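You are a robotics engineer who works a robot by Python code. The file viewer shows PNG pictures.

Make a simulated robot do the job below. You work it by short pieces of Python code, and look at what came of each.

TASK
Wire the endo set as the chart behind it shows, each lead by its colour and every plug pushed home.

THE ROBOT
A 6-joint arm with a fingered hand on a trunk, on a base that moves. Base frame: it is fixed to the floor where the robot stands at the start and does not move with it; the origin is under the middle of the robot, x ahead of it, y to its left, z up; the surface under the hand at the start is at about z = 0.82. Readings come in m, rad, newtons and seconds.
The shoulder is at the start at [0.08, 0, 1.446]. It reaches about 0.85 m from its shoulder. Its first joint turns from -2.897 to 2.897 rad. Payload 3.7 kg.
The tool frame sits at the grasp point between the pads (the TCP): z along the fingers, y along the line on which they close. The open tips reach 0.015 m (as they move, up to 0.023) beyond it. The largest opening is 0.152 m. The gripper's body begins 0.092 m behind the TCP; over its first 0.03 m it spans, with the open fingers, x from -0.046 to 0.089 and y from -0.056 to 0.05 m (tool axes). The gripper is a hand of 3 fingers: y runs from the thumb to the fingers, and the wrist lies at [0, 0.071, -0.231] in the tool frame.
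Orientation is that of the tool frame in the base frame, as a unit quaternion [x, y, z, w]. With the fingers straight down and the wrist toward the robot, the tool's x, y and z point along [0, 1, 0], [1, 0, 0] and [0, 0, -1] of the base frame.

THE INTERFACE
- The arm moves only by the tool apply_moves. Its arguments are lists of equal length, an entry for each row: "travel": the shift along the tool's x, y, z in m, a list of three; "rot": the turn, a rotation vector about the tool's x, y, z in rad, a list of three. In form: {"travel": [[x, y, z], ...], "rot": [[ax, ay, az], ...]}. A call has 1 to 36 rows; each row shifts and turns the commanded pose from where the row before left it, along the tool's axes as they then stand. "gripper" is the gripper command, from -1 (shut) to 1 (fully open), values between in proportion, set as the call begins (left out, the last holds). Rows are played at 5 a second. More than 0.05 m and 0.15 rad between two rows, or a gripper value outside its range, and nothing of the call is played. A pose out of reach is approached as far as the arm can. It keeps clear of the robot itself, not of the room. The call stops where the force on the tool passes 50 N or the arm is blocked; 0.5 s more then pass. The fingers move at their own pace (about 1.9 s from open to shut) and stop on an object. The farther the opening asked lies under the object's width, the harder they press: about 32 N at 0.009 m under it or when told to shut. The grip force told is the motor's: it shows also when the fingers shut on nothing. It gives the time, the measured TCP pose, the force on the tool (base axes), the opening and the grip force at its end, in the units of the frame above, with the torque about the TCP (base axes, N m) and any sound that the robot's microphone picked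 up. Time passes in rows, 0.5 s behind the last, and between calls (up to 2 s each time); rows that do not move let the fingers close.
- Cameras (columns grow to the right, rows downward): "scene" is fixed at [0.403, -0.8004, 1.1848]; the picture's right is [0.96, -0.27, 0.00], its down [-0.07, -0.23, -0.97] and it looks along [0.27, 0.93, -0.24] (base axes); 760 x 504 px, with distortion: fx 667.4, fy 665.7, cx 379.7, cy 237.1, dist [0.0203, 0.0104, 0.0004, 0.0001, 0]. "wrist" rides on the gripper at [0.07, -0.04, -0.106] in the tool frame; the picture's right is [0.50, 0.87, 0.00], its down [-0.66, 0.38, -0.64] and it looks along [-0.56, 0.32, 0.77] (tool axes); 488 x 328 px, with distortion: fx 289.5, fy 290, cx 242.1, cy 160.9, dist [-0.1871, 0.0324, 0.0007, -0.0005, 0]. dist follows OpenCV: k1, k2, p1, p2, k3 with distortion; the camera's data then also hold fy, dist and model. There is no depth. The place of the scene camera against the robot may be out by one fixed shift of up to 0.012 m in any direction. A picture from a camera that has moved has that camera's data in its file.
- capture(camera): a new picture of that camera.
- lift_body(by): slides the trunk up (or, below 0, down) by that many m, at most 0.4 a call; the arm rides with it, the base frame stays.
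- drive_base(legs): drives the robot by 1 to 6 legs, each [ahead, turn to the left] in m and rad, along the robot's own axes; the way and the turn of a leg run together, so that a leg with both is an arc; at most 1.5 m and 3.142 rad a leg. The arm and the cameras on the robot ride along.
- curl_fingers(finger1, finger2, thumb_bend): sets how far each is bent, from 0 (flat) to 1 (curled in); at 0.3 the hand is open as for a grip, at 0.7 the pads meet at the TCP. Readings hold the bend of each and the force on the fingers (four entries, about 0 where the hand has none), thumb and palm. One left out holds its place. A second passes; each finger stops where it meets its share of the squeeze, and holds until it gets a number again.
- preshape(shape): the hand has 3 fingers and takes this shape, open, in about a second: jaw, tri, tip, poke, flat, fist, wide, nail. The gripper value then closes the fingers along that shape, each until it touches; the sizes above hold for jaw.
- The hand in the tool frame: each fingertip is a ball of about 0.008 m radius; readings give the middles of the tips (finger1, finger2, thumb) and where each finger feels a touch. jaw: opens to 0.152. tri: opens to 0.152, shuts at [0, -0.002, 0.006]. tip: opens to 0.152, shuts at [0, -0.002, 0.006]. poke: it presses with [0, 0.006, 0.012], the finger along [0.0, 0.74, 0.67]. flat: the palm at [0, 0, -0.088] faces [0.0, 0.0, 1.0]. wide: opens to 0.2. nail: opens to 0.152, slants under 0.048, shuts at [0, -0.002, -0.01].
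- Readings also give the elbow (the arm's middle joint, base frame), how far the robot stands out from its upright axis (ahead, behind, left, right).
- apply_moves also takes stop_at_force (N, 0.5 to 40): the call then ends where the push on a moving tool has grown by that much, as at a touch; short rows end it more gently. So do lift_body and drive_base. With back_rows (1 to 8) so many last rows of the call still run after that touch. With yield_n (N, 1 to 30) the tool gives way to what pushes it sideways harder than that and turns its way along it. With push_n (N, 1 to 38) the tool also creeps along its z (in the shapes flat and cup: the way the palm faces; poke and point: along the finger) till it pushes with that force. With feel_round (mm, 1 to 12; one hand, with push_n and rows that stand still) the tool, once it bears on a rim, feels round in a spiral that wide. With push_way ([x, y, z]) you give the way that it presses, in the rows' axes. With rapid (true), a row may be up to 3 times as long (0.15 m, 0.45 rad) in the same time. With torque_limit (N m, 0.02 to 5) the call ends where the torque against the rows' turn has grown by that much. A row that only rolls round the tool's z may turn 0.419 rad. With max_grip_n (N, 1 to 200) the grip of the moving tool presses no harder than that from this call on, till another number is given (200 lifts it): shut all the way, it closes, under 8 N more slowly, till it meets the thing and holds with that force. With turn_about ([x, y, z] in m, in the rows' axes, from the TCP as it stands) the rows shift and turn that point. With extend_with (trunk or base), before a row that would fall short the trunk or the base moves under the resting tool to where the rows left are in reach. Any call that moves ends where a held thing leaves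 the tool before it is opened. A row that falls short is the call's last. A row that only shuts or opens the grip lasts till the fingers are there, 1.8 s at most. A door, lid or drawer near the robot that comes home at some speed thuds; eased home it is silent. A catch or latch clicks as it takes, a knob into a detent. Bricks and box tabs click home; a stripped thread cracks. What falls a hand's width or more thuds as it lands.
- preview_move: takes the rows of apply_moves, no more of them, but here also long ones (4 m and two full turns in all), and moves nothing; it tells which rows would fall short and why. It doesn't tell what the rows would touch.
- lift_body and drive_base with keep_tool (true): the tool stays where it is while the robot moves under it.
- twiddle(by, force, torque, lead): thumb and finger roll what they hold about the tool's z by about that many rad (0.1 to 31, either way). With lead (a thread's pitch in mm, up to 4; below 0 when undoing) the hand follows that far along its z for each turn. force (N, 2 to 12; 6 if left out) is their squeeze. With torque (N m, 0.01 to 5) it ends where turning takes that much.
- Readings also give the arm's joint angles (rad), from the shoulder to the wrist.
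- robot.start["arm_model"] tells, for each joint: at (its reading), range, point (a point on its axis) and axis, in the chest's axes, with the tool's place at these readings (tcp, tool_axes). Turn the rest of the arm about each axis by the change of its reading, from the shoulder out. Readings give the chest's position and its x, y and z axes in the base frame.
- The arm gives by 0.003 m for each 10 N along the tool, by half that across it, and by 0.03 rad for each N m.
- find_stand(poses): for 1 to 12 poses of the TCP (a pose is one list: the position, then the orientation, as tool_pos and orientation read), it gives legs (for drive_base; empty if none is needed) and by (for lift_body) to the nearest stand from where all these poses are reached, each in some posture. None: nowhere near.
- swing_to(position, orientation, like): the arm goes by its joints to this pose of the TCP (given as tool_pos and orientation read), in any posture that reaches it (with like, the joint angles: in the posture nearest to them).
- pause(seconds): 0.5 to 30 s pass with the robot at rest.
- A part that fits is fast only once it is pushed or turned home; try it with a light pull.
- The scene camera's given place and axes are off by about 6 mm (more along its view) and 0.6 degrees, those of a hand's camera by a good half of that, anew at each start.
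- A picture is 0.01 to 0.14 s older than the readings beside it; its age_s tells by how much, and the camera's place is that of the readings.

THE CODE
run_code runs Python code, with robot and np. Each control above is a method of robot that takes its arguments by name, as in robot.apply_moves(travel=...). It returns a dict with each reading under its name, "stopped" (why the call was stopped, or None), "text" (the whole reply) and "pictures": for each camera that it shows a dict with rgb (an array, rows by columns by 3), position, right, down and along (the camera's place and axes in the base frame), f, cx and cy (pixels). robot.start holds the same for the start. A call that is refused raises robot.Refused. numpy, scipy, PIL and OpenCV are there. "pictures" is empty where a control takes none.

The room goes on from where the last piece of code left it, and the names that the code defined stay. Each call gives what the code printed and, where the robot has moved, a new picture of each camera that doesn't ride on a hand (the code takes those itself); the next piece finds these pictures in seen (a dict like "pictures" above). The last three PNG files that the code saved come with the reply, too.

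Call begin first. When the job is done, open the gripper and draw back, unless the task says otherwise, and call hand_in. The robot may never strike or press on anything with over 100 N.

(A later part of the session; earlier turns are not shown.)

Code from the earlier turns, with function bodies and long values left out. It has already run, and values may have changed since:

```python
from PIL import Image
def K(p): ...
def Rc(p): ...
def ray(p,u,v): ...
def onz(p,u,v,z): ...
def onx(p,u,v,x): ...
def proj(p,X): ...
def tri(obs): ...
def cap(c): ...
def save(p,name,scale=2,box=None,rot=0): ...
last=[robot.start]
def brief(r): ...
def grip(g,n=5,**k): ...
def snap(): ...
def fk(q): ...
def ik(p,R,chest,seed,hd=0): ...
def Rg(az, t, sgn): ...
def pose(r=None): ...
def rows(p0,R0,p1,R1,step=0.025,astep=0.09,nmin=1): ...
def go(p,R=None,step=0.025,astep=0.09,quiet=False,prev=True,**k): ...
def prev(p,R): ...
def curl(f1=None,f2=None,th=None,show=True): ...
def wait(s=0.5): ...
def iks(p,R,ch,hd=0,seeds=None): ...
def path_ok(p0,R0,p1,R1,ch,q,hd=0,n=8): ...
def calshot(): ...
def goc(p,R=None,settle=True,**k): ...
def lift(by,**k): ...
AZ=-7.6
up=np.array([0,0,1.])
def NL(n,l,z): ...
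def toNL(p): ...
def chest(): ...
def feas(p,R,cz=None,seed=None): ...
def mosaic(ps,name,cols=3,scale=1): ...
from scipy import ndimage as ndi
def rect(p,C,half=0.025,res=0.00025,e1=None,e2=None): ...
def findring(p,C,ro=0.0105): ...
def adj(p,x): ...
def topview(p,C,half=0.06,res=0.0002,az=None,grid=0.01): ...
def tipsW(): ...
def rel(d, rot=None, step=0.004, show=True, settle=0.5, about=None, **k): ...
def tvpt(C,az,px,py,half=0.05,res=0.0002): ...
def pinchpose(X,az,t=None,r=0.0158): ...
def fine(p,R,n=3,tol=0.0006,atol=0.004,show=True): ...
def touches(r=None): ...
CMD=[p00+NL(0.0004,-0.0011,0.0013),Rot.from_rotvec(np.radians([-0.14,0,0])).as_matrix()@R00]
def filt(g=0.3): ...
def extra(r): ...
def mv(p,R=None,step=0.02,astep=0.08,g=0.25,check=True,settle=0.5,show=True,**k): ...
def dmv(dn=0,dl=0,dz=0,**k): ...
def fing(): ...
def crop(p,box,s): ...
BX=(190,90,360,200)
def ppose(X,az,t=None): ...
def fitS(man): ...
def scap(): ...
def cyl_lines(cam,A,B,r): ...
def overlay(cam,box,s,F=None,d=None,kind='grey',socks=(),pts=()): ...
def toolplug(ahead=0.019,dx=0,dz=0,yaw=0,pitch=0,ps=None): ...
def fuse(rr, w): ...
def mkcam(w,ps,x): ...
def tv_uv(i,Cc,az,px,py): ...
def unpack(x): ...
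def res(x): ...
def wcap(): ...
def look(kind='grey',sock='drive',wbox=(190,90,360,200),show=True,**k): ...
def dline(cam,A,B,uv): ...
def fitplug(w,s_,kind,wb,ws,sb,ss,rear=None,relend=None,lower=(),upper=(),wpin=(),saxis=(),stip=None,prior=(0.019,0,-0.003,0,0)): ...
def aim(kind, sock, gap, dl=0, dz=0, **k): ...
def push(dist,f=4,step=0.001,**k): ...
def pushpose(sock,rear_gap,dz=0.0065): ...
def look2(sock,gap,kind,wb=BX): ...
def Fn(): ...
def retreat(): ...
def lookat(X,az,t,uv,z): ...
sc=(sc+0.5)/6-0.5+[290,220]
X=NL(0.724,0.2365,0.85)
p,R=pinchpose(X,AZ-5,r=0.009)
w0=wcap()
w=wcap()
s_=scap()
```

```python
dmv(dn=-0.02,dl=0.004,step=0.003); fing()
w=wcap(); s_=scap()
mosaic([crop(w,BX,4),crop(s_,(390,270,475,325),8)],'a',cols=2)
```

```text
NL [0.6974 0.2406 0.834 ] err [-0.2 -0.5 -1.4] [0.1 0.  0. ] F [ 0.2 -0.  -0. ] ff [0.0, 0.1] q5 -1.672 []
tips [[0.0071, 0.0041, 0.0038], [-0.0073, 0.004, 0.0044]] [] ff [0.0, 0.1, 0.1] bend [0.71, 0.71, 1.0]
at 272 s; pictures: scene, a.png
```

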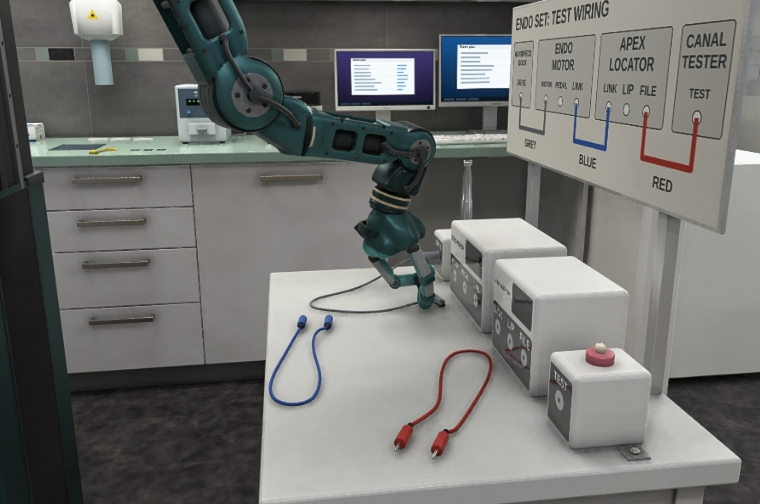

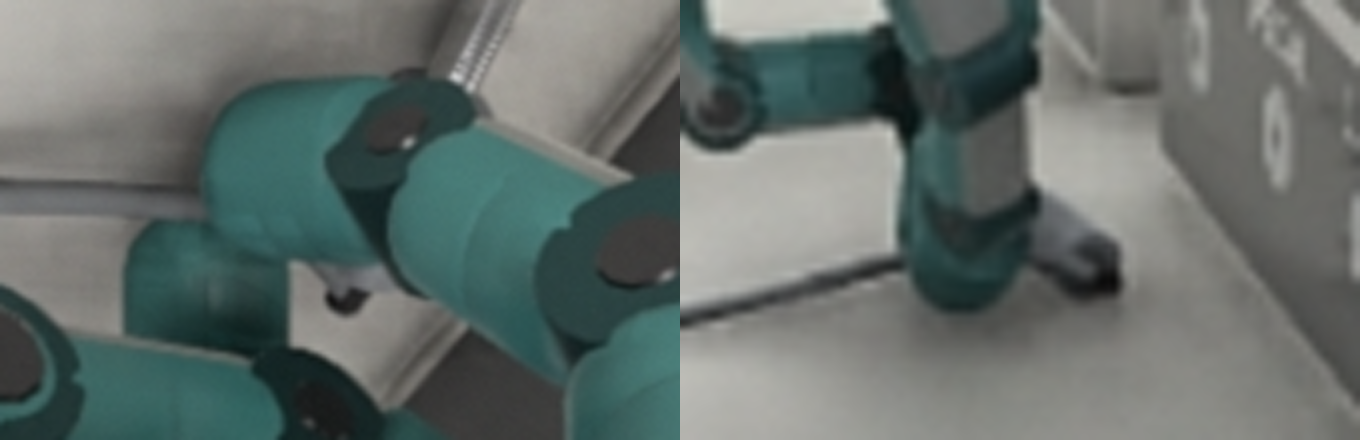

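```python
dmv(dn=-0.03,dl=0.004,step=0.003)
dmv(dn=-0.025,dl=0.0,step=0.003); fing()
w=wcap(); s_=scap()
mosaic([crop(w,BX,4),crop(s_,(360,270,445,325),8)],'a',cols=2)
```

```text
NL [0.667  0.2439 0.8353] err [-0.5 -1.   0.2] [0.1 0.  0. ] F [-0.1 -0.1 -0. ] ff [0.0, 0.0] q5 -1.716 []
NL [0.6433 0.2425 0.8341] err [ 0.9 -2.1 -1. ] [0.1 0.  0. ] F [-0.1  0.   0.2] ff [0.0, 0.0] q5 -1.73 []
tips [[0.0071, 0.0041, 0.0038], [-0.0073, 0.004, 0.0044]] [] ff [0.0, 0.0, 0.1] bend [0.71, 0.71, 1.0]
at 278 s; pictures: scene, a.png
```

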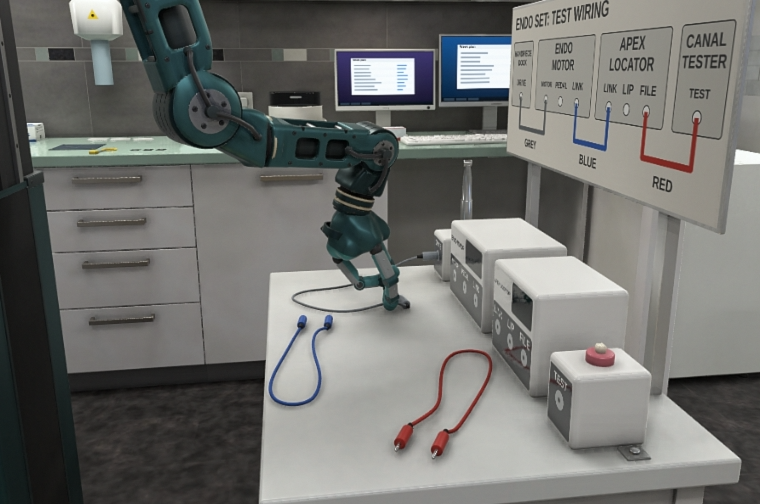

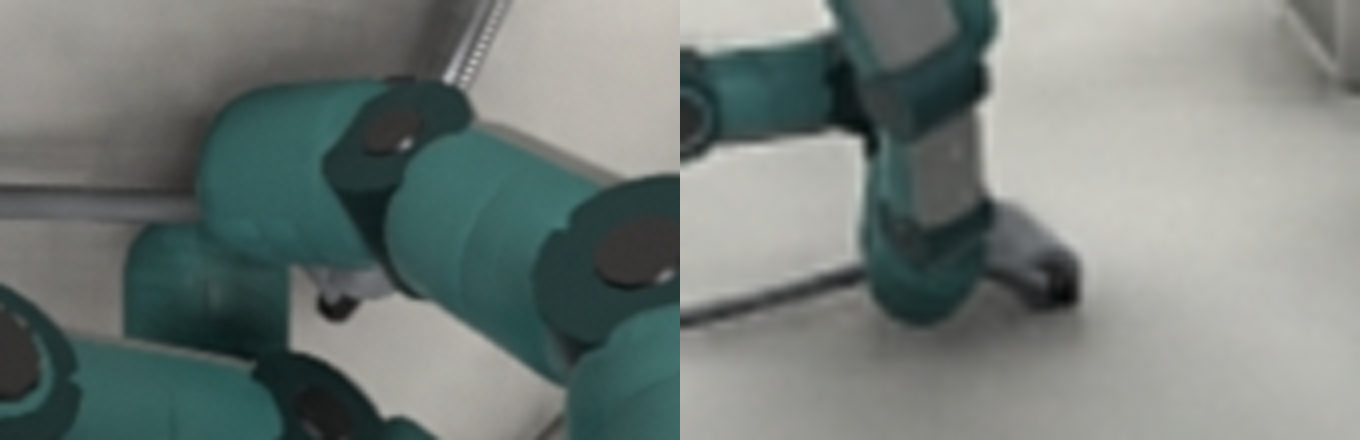

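```python
curl(0.66,0.66); wait(0.8)
dmv(dn=-0.003,dz=0.03,step=0.004)
curl(0.62,0.62,show=False); wait(2)
s_=scap(); w=wcap(); save(w,'a',2.5); save(s_,'b',6,(290,240,490,340))
```

```text
curl [0.66, 0.66, 1.0] [[0.0129, 0.0076, 0.0062], [-0.014, 0.0081, 0.0063], [0.0008, 0.0285, -0.0419]] [0.1, 0.0, 0.0, 0.0, 0.0, 0.1] F [-0.2, -0.7, -0.1] None
NL [0.64   0.2435 0.863 ] err [ 0.4 -0.6 -1.9] [0. 0. 0.] F [-0.1 -0.2 -0.3] ff [0.1, 0.0] q5 -1.847 []
at 285 s; pictures: scene, a.png, b.png
```

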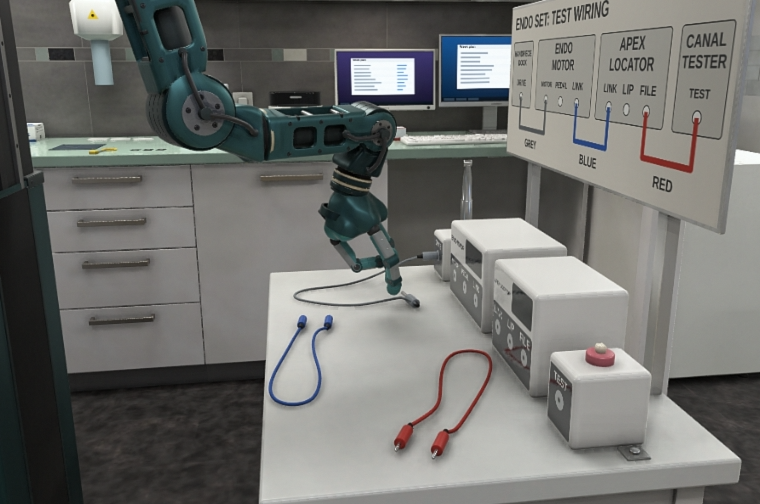

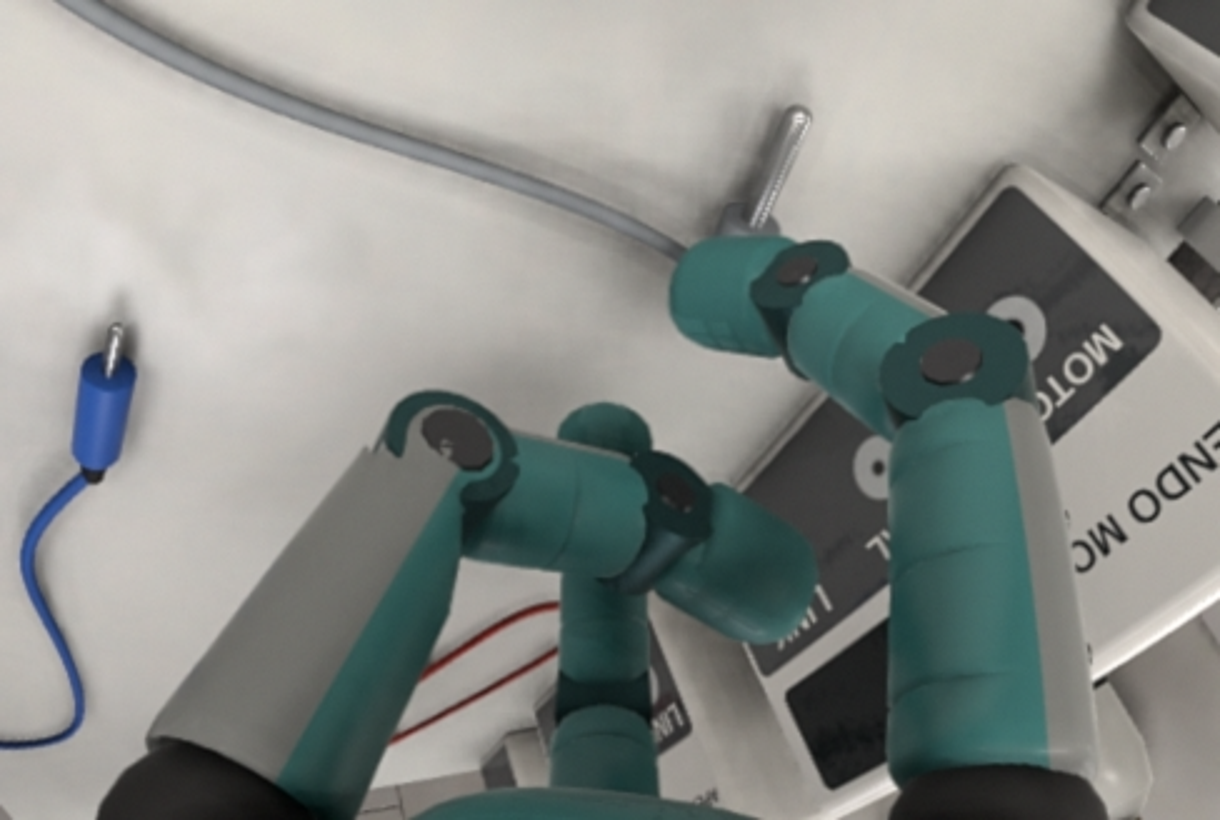

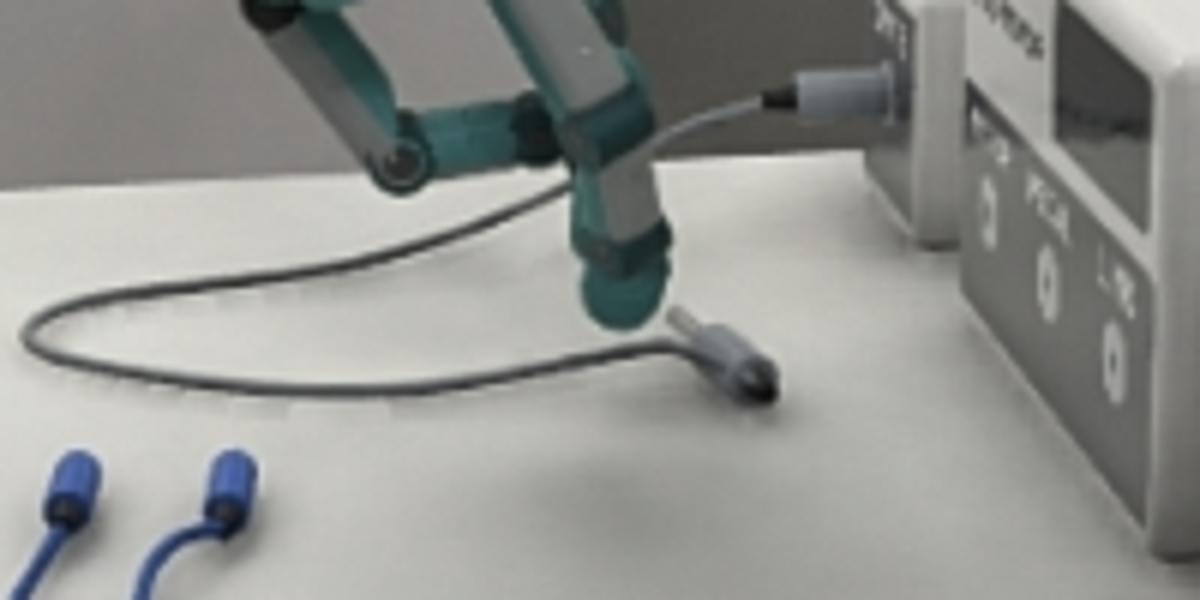

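```python
print(toNL(onz(w,798/2.5,112/2.5,0.827)),toNL(onz(w,758/2.5,228/2.5,0.827)),toNL(onz(s_,290+762/6,240+392/6,0.827)))
mv(*ppose(NL(0.655,0.245,0.875),40)); w1=wcap()
mv(*ppose(NL(0.665,0.27,0.872),85)); w2=wcap()
save(w2,'a',2.5)
C=NL(0.68,0.26,0.827)
mosaic([topview(x,C,0.05,az=90) for x in(w1,w2)],'b',cols=2,scale=1.5)
```

```text
[0.6781 0.2921 0.827 ] [0.6879 0.2626 0.827 ] [0.6909 0.2263 0.827 ]
NL [0.6483 0.2371 0.8849] err [1.  0.5 0.5] [-0.   0.2 -0.4] F [-0.2  0.3  0.1] ff [0.1, 0.1] q5 -1.939 []
NL [0.6653 0.2587 0.8798] err [-0.2  0.  -1.6] [-0.3 -0.2 -0.1] F [ 0.1 -0.2  0.4] ff [0.1, 0.0] q5 -1.709 []
at 291 s; pictures: scene, a.png, b.png
```

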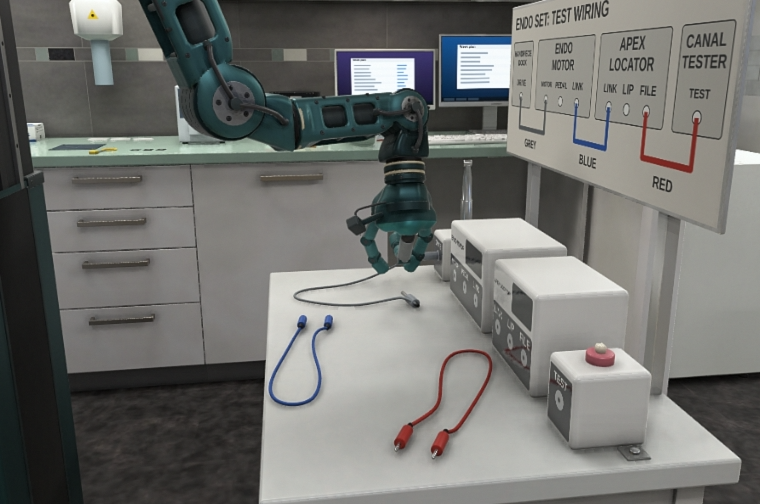

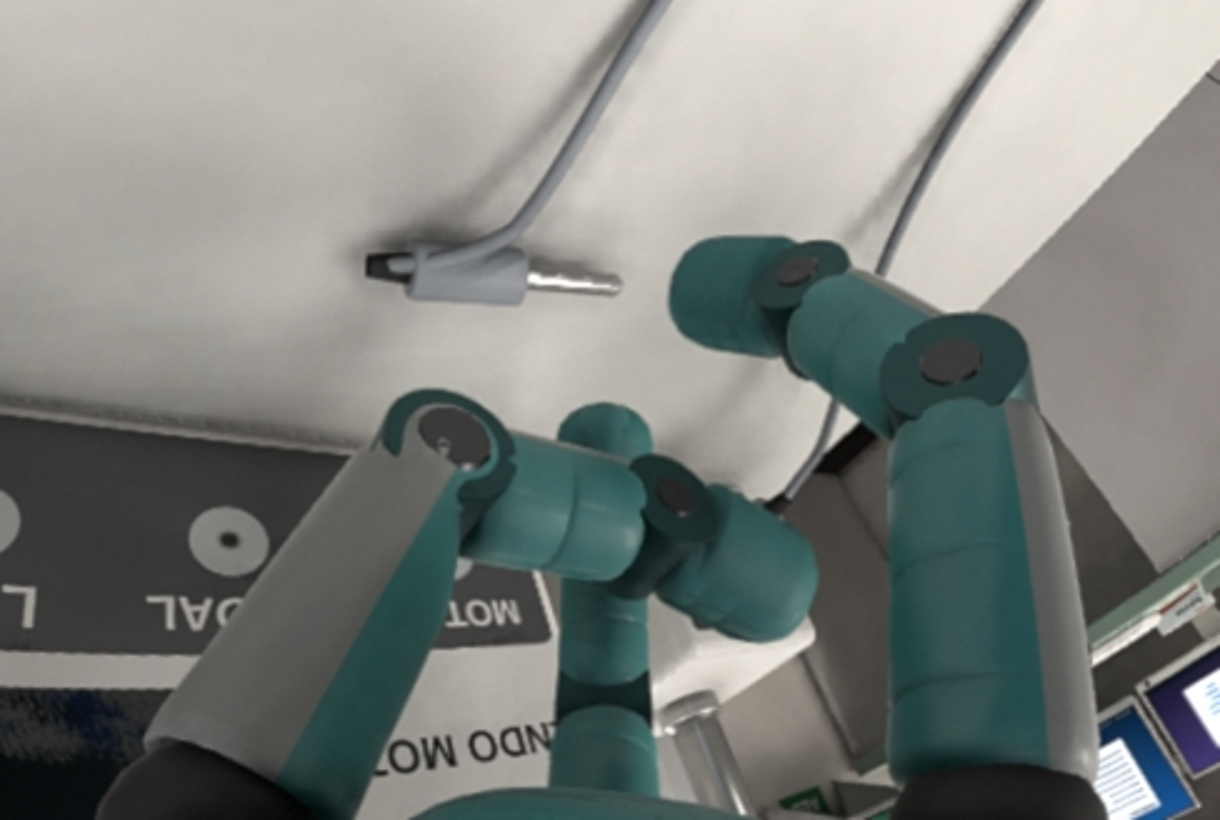

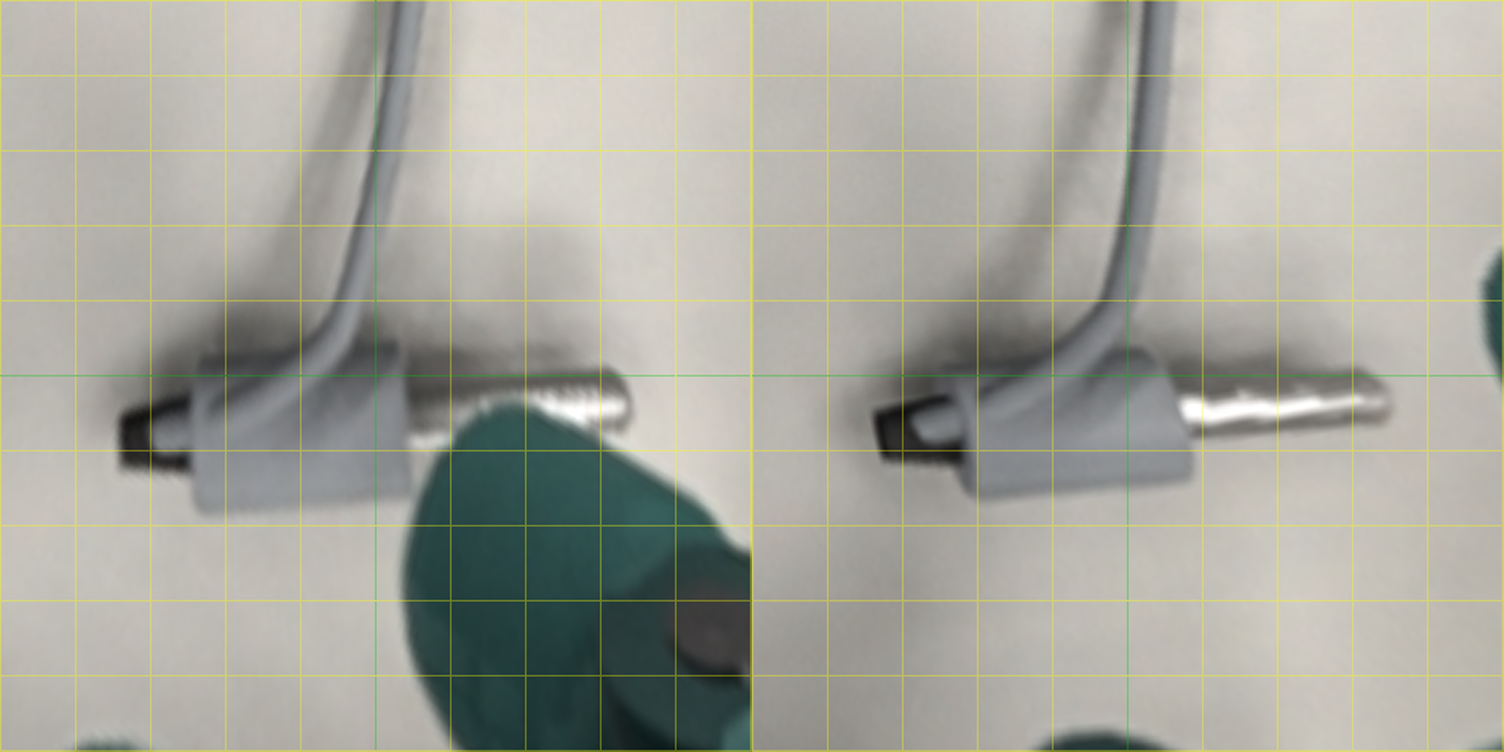

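```python
Xp=tvpt(C,90,505/1.5,410/1.5); print(toNL(Xp))
curl(0.652,0.652)
p,R=pinchpose([Xp[0],Xp[1],0.85],95,r=0.011); mv(p,R,step=0.008); mv(p-up*0.006,R)
r=mv(p-up*0.024,R,step=0.001,stop_at_force=2)
w0=wcap()
dmv(dz=0.001,g=0)
curl(0.72,0.72); wait(0.6); fing(); print(last[0]['force'])
w=wcap(); s_=scap()
mosaic([crop(w0,BX,4),crop(w,BX,4),crop(s_,(360,265,445,320),8)],'a',cols=2)
```

```text
[0.6823 0.2778 0.827 ]
curl [0.65, 0.65, 1.0] [[0.0164, 0.0087, 0.0064], [-0.0154, 0.009, 0.0063], [0.0001, 0.0304, -0.0397]] [0.1, 0.0, 0.0, 0.0, 0.1, 0.0] F [0.6, -0.1, 0.6] None
NL [0.6846 0.2707 0.8538] err [0.7 0.1 0.3] [-0.1  0.1 -0.2] F [-0.2 -0.4  0. ] ff [0.0, 0.0] q5 -1.515 []
NL [0.6838 0.2728 0.8476] err [-0.1  2.2  0.1] [-0.1  0.1 -0.2] F [ 0.1 -0.1 -0.4] ff [0.0, 0.0] q5 -1.489 []
NL [0.6849 0.2707 0.8332] err [1.  0.  3.7] [-0.1  0.1 -0.2] F [ 0.1 -0.1  0.5] ff [0.5, 0.0] q5 -1.424 ['touch: [-, [-0.0162, 0.0045, 0.0162], -]', "stopped in row 17: the force on the tool changed by as much as was asked; the commanded pose now lies on the row's line, as far along as the tool got"]
NL [0.6835 0.271  0.8343] err [-0.5  0.2  0. ] [-0.1  0.1 -0.2] F [ 0.2 -0.4  0.2] ff [0.0, 0.0] q5 -1.431 []
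curl [0.7, 0.7, 1.0] [[0.0073, 0.0039, 0.0064], [-0.0073, 0.0039, 0.0053], [0.0001, 0.0304, -0.0397]] [14.3, 13.2, 0.1, 0.1, 0.1, 0.0] F [-0.6, -0.3, 4.2] None
tips [[0.0073, 0.0039, 0.0064], [-0.0073, 0.0039, 0.0053]] ['touch: [[0.0031, 0.0053, 0.0132], [-0.0029, 0.0057, 0.013], -]'] ff [14.2, 13.4, 0.0] bend [0.7, 0.7, 1.0]
[-0.7, -0.3, 4.0]
at 302 s; pictures: scene, a.png
```

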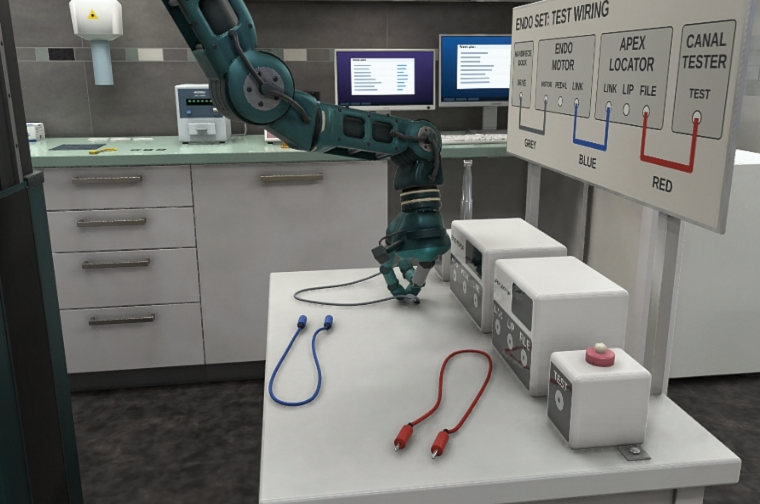

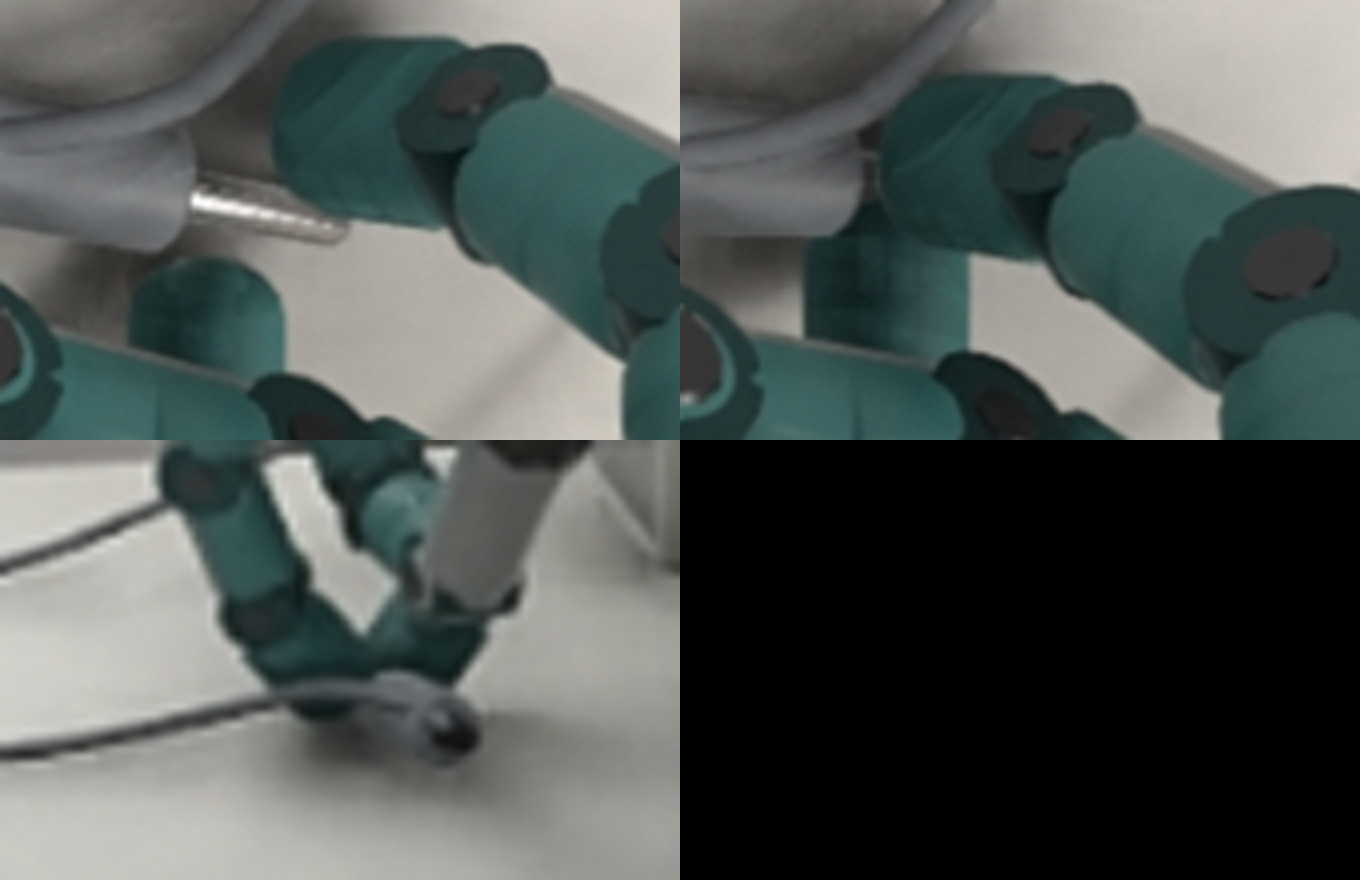

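```python
dmv(dz=0.006,step=0.002)
z0=CMD[0][2]
def at(n,l,az,ztool):
    p,R=ppose(NL(n,l,0.84),az); p[2]=ztool; return p,R
mv(*at(0.695,0.28,50,z0),step=0.005,astep=0.05)
mv(*at(0.722,0.268,-5,z0),step=0.005,astep=0.05); fing()
w0=wcap(); s0=scap()
r=dmv(dz=-0.009,step=0.001,stop_at_force=1.5)
curl(0.65,0.65); wait(0.6)
dmv(dz=0.03,step=0.004)
curl(0.63,0.63,show=False); wait(1)
mv(*ppose(NL(0.70,0.25,0.865),-5))
w=wcap(); s_=scap()
mosaic([crop(w0,BX,4),crop(s0,(370,265,455,320),8)],'a',cols=2); save(w,'b',2.5)
C=NL(0.70,0.265,0.827); Image.fromarray(topview(w,C,0.05,az=AZ)).resize((1002,1002)).save('c.png')
```

```text
NL [0.6838 0.2724 0.8403] err [-0.2  1.7  0. ] [-0.2  0.2 -0.2] F [-0.2  0.1 -0.2] ff [0.0, 0.1] q5 -1.452 ['stopped in row 4: the held thing left the tool; the commanded pose is now the measured one']
NL [0.6891 0.2701 0.8399] err [ 0.2 -0.3 -0.4] [-0.1  0.1 -0.2] F [-0.   0.3  0.5] ff [0.1, 0.0] q5 -1.672 []
NL [0.7102 0.2678 0.8394] err [-0.4  0.3 -0.9] [-0.   0.1  0.1] F [ 0.1 -0.3 -0.1] ff [0.1, 0.0] q5 -1.656 []
tips [[0.005, 0.0032, 0.004], [-0.0061, 0.0034, 0.0051]] [] ff [0.1, 0.0, 0.1] bend [0.71, 0.71, 1.0]
NL [0.7115 0.2671 0.834 ] err [ 1.  -0.4  2.9] [-0.   0.1  0.1] F [ 0.3 -0.6  0. ] ff [0.0, 0.0] q5 -1.635 ["stopped in row 8: the force on the tool changed by as much as was asked; the commanded pose now lies on the row's line, as far along as the tool got"]
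curl [0.65, 0.65, 1.0] [[0.0153, 0.0087, 0.0057], [-0.0153, 0.0097, 0.006], [0.0005, 0.03, -0.0398]] [0.0, 0.1, 0.0, 0.0, 0.0, 0.0] F [0.3, -0.6, -0.2] None
NL [0.7103 0.268  0.8662] err [-0.2  0.4  2.3] [-0.   0.1  0.1] F [-0.2 -0.1 -0. ] ff [0.0, 0.1] q5 -1.782 []
NL [0.6892 0.2506 0.8735] err [ 0.6  1.1 -0.9] [-0.   0.2 -0.4] F [ 0.1 -0.2  0. ] ff [0.1, 0.0] q5 -1.866 []
at 323 s; pictures: scene, a.png, b.png, c.png
```

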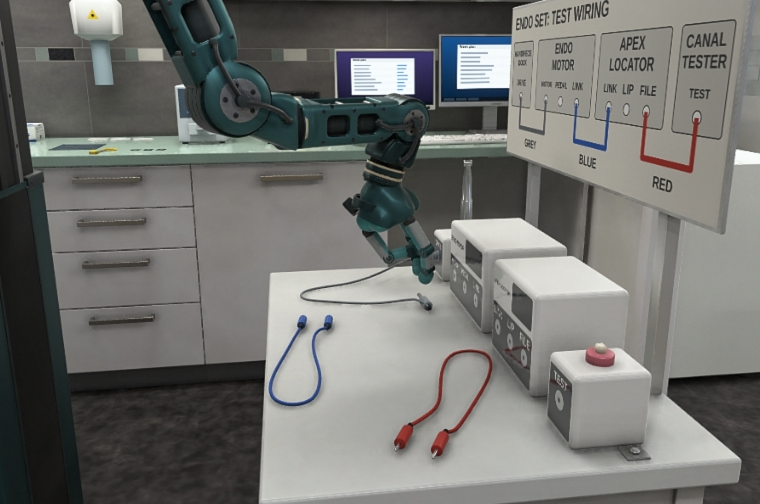

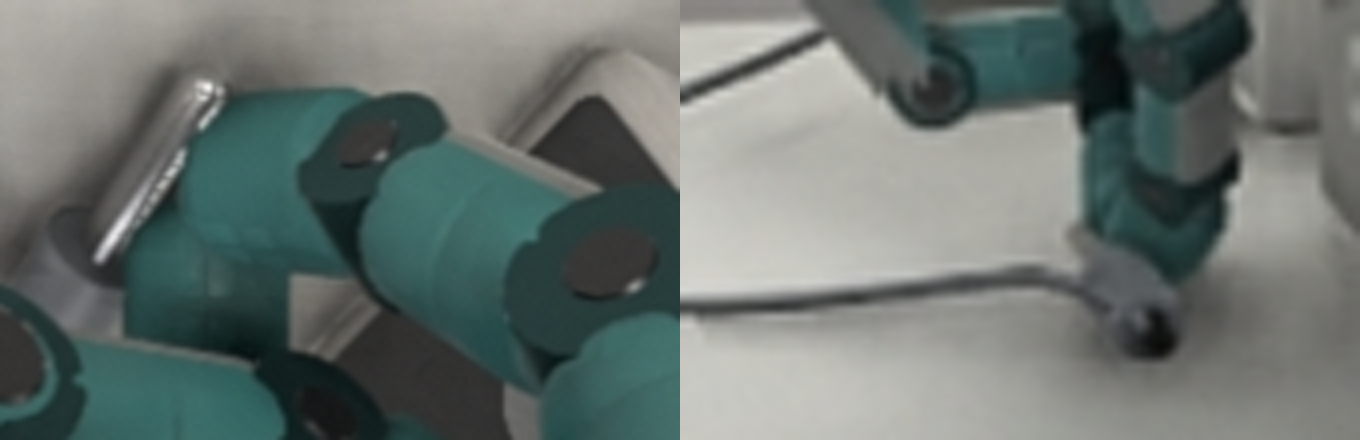

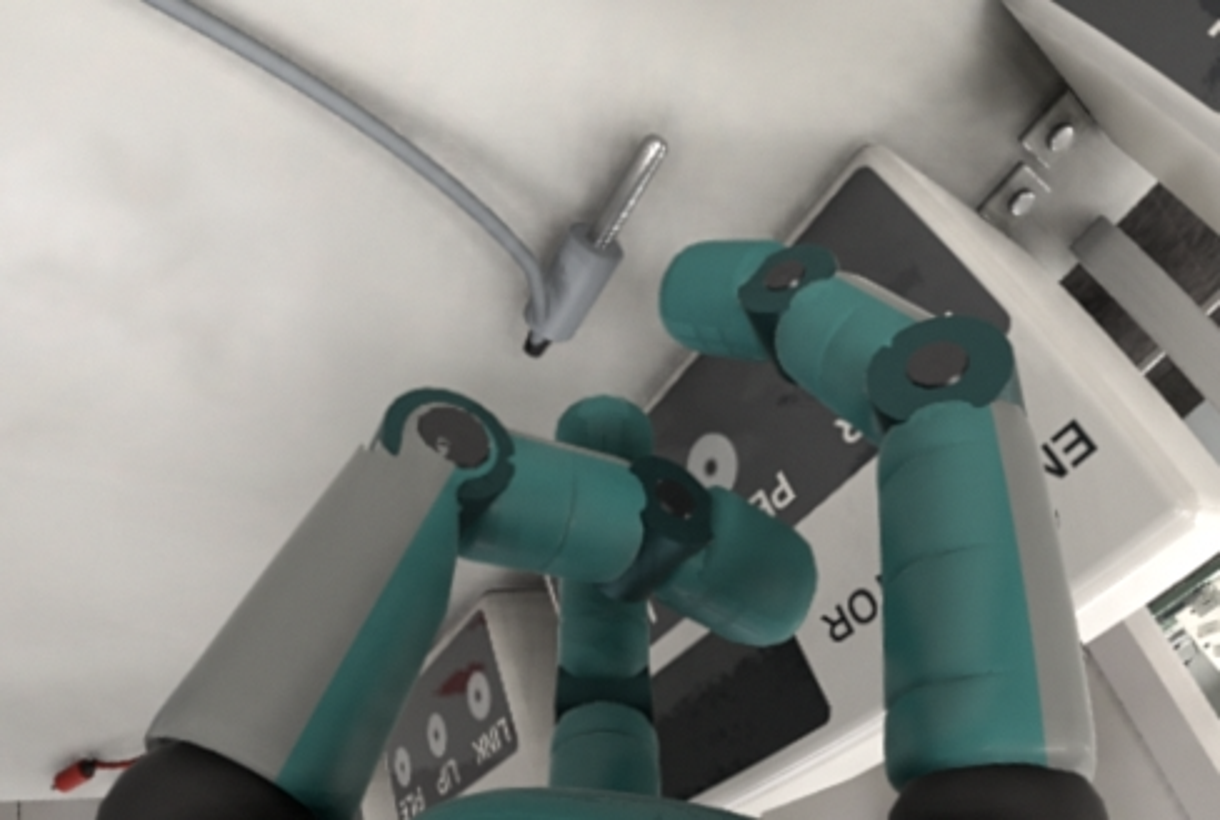

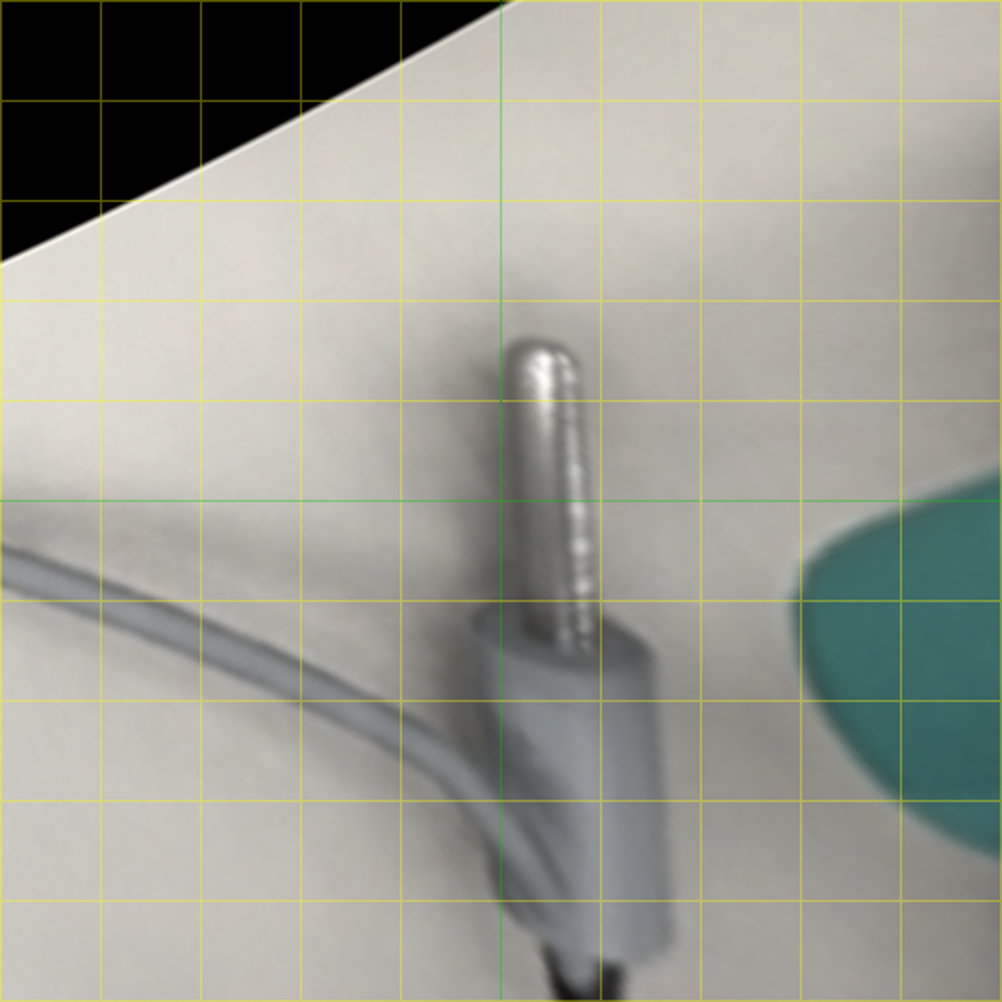

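```python
def cable3d(w,s_,qs,ws=2.5,zr=(0.819,0.845)):
    g=s_['rgb'].astype(np.float32).mean(2); out=[]
    for q in qs:
        uv=(np.array(q)+.5)/ws-.5; zs=np.arange(*zr,0.0002)
        X=np.array([onz(w,*uv,z) for z in zs]); P=proj(s_,X)
        val=ndi.gaussian_filter1d(ndi.map_coordinates(g,[P[:,1],P[:,0]],order=3),2)
        out.append(X[val.argmin()]); print(q,toNL(out[-1]),val.min().round())
    return out
cb=cable3d(w,s_,[(170,8),(260,58),(350,113),(420,162),(470,205),(510,243)])
save(s_,'a',8,(330,270,450,330))
```

```text
(170, 8) [0.6049 0.2674 0.8214] 71.0
(260, 58) [0.6226 0.2636 0.8216] 74.0
(350, 113) [0.6418 0.2592 0.8228] 77.0
(420, 162) [0.6582 0.2552 0.8256] 85.0
(470, 205) [0.6716 0.2506 0.8282] 74.0
(510, 243) [0.6837 0.2457 0.8304] 81.0
at 323 s; pictures: a.png
```

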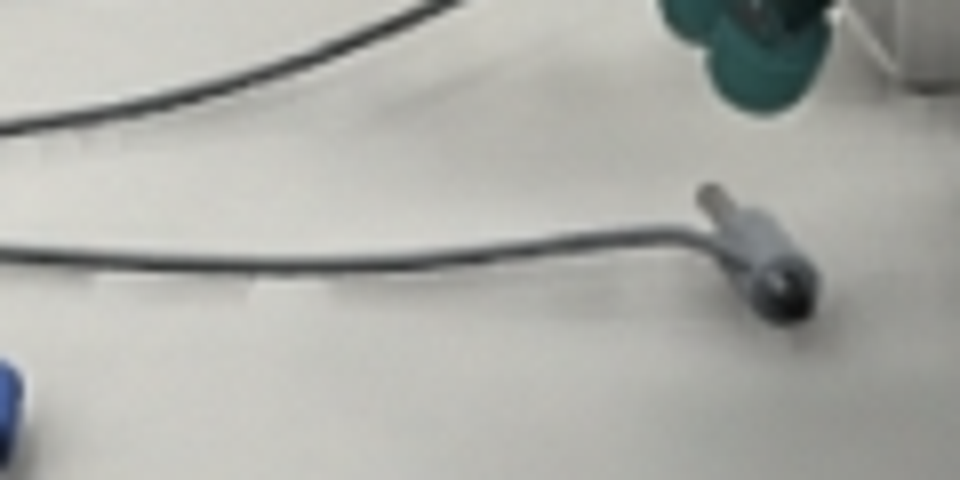

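```python
_mv=mv
def mv(*a,lost_ok=False,**k):
    r=_mv(*a,**k)
    if r['stopped'] and 'held thing' in str(r['stopped']):
        filt(1.0)
        if not lost_ok: raise RuntimeError('held thing left')
    return r
curl(0.652,0.652)
p,R=pinchpose(NL(0.678,0.248,0.85),-28,r=0.009); mv(p,R,step=0.008); mv(p-up*0.006,R)
r=mv(p-up*0.024,R,step=0.001,stop_at_force=2)
w0=wcap()
dmv(dz=0.001,g=0)
curl(0.72,0.72); wait(0.5); curl(0.76,0.76); wait(0.6); fing()
ims=[crop(w0,BX,4),crop(wcap(),BX,4)]
for i in range(2):
    dmv(dz=0.02,step=0.002); ims+=[crop(wcap(),(150,20,422,196),2.5),crop(scap(),(370,260,455,315),8)]
mosaic(ims,'a',cols=2)
```

```text
curl [0.65, 0.65, 1.0] [[0.0149, 0.009, 0.006], [-0.0162, 0.0093, 0.0062], [0.0005, 0.03, -0.0398]] [0.0, 0.0, 0.0, 0.0, 0.0, 0.0] F [0.0, -0.7, 0.8] None
NL [0.671  0.2513 0.8536] err [-1.   1.1 -0.3] [-0.1  0.1 -0.4] F [-0.1 -0.1  0.2] ff [0.0, 0.1] q5 -1.723 []
NL [0.6718 0.2487 0.8491] err [-0.2 -1.5  1.2] [ 0.1  0.2 -0.1] F [ 0.  -0.1 -0.4] ff [0.1, 0.0] q5 -1.702 []
NL [0.6711 0.2495 0.8331] err [-0.9 -0.7  3.2] [-0.  -0.  -0.1] F [-0.3 -0.  -0.2] ff [0.3, 0.1] q5 -1.635 ["stopped in row 19: the force on the tool changed by as much as was asked; the commanded pose now lies on the row's line, as far along as the tool got"]
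NL [0.6718 0.2501 0.8338] err [-0.2 -0.  -0.7] [ 0.1  0.  -0.2] F [ 0.3  0.5 -0.2] ff [0.0, 0.0] q5 -1.641 []
curl [0.7, 0.7, 1.0] [[0.0072, 0.0034, 0.0062], [-0.0087, 0.0056, 0.0056], [0.0005, 0.03, -0.0398]] [0.8, 0.1, 0.0, 0.2, 0.0, 0.0] F [0.9, -0.7, 1.1] None
curl [0.7, 0.7, 1.0] [[0.0075, 0.0046, 0.0048], [-0.0079, 0.0045, 0.0051], [0.0001, 0.0298, -0.0401]] [0.1, 0.0, 0.0, 0.0, 0.0, 0.0] F [0.1, -0.1, 0.1] None
tips [[0.0075, 0.0046, 0.0048], [-0.0079, 0.0045, 0.0051]] [] ff [0.0, 0.0, 0.0] bend [0.7, 0.7, 1.0]
NL [0.6723 0.2501 0.8546] err [ 0.4 -0.   0.1] [ 0.1 -0.1 -0.1] F [-0.1 -0.1 -0.3] ff [0.0, 0.1] q5 -1.723 []
NL [0.672  0.2497 0.8742] err [-0.1 -0.5 -0.3] [ 0.   0.1 -0.1] F [-0.1 -0.3 -0.2] ff [0.0, 0.0] q5 -1.805 []
at 343 s; pictures: scene, a.png
```

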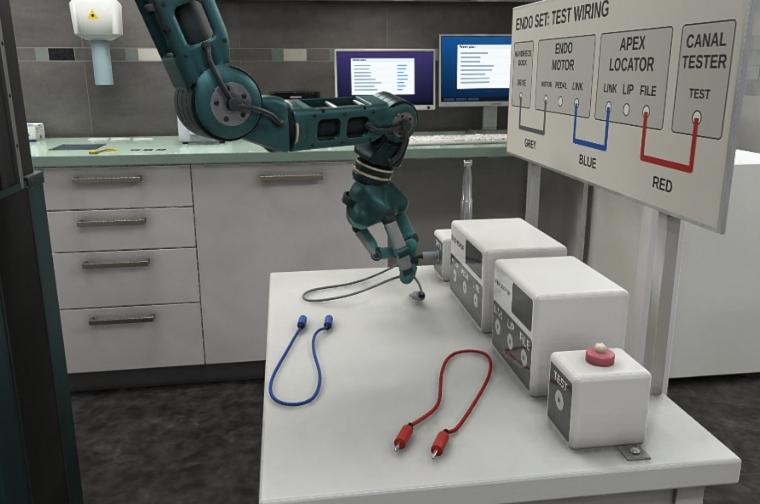

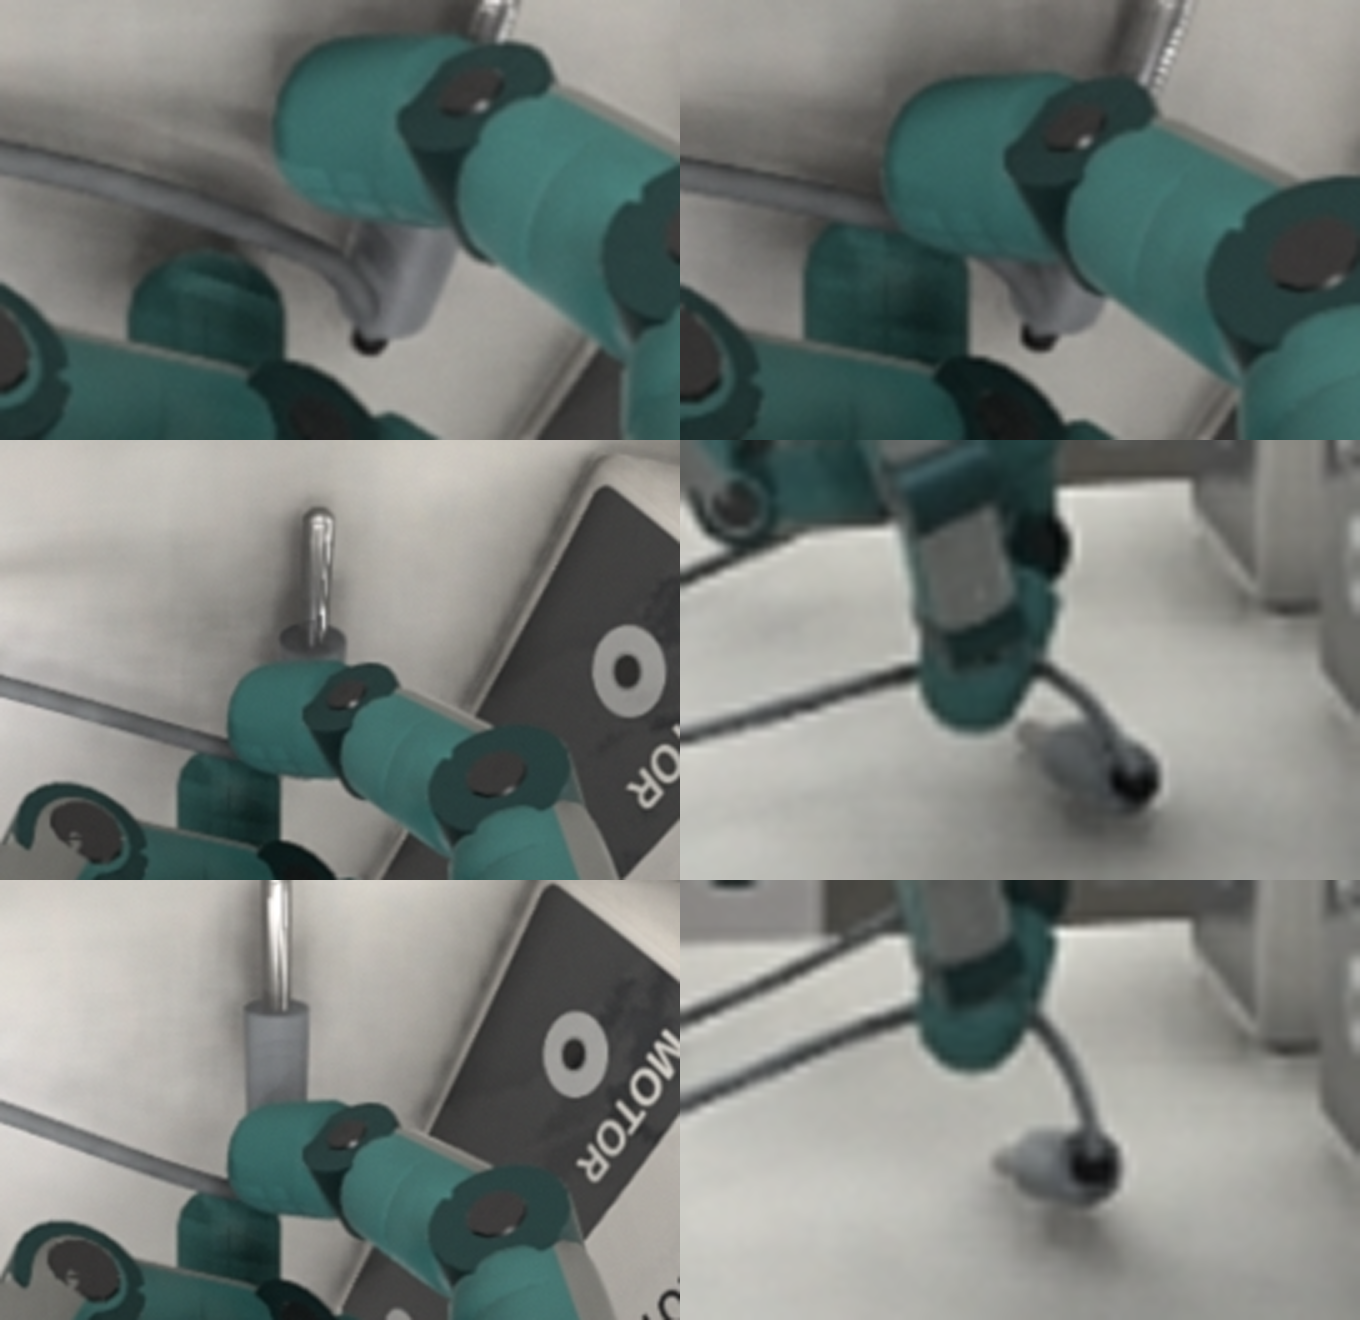

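```python
dmv(dz=0.018,step=0.002)
ims=[]
def sn(): return [crop(wcap(),(130,0,430,200),2.4),crop(scap(),(345,255,465,335),6)]
ims+=sn()
dmv(dn=-0.03,dl=0.015,step=0.003); ims+=sn()
dmv(dn=-0.03,dl=0.015,step=0.003); ims+=sn()
mosaic(ims,'a',cols=2)
```

```text
NL [0.6713 0.2507 0.8912] err [-0.7  0.7 -1.2] [ 0.1  0.1 -0. ] F [-0.   0.1  0.2] ff [0.0, 0.1] q5 -1.871 []
NL [0.6415 0.2658 0.8915] err [-0.4  0.6 -0.6] [-0.  -0.1 -0. ] F [ 0.1 -0.5  0. ] ff [0.0, 0.1] q5 -1.874 []
NL [0.6119 0.2814 0.8927] err [0.1 1.1 0.7] [-0.  -0.1 -0. ] F [ 0.1  0.  -0.1] ff [0.0, 0.0] q5 -1.866 []
at 353 s; pictures: scene, a.png
```

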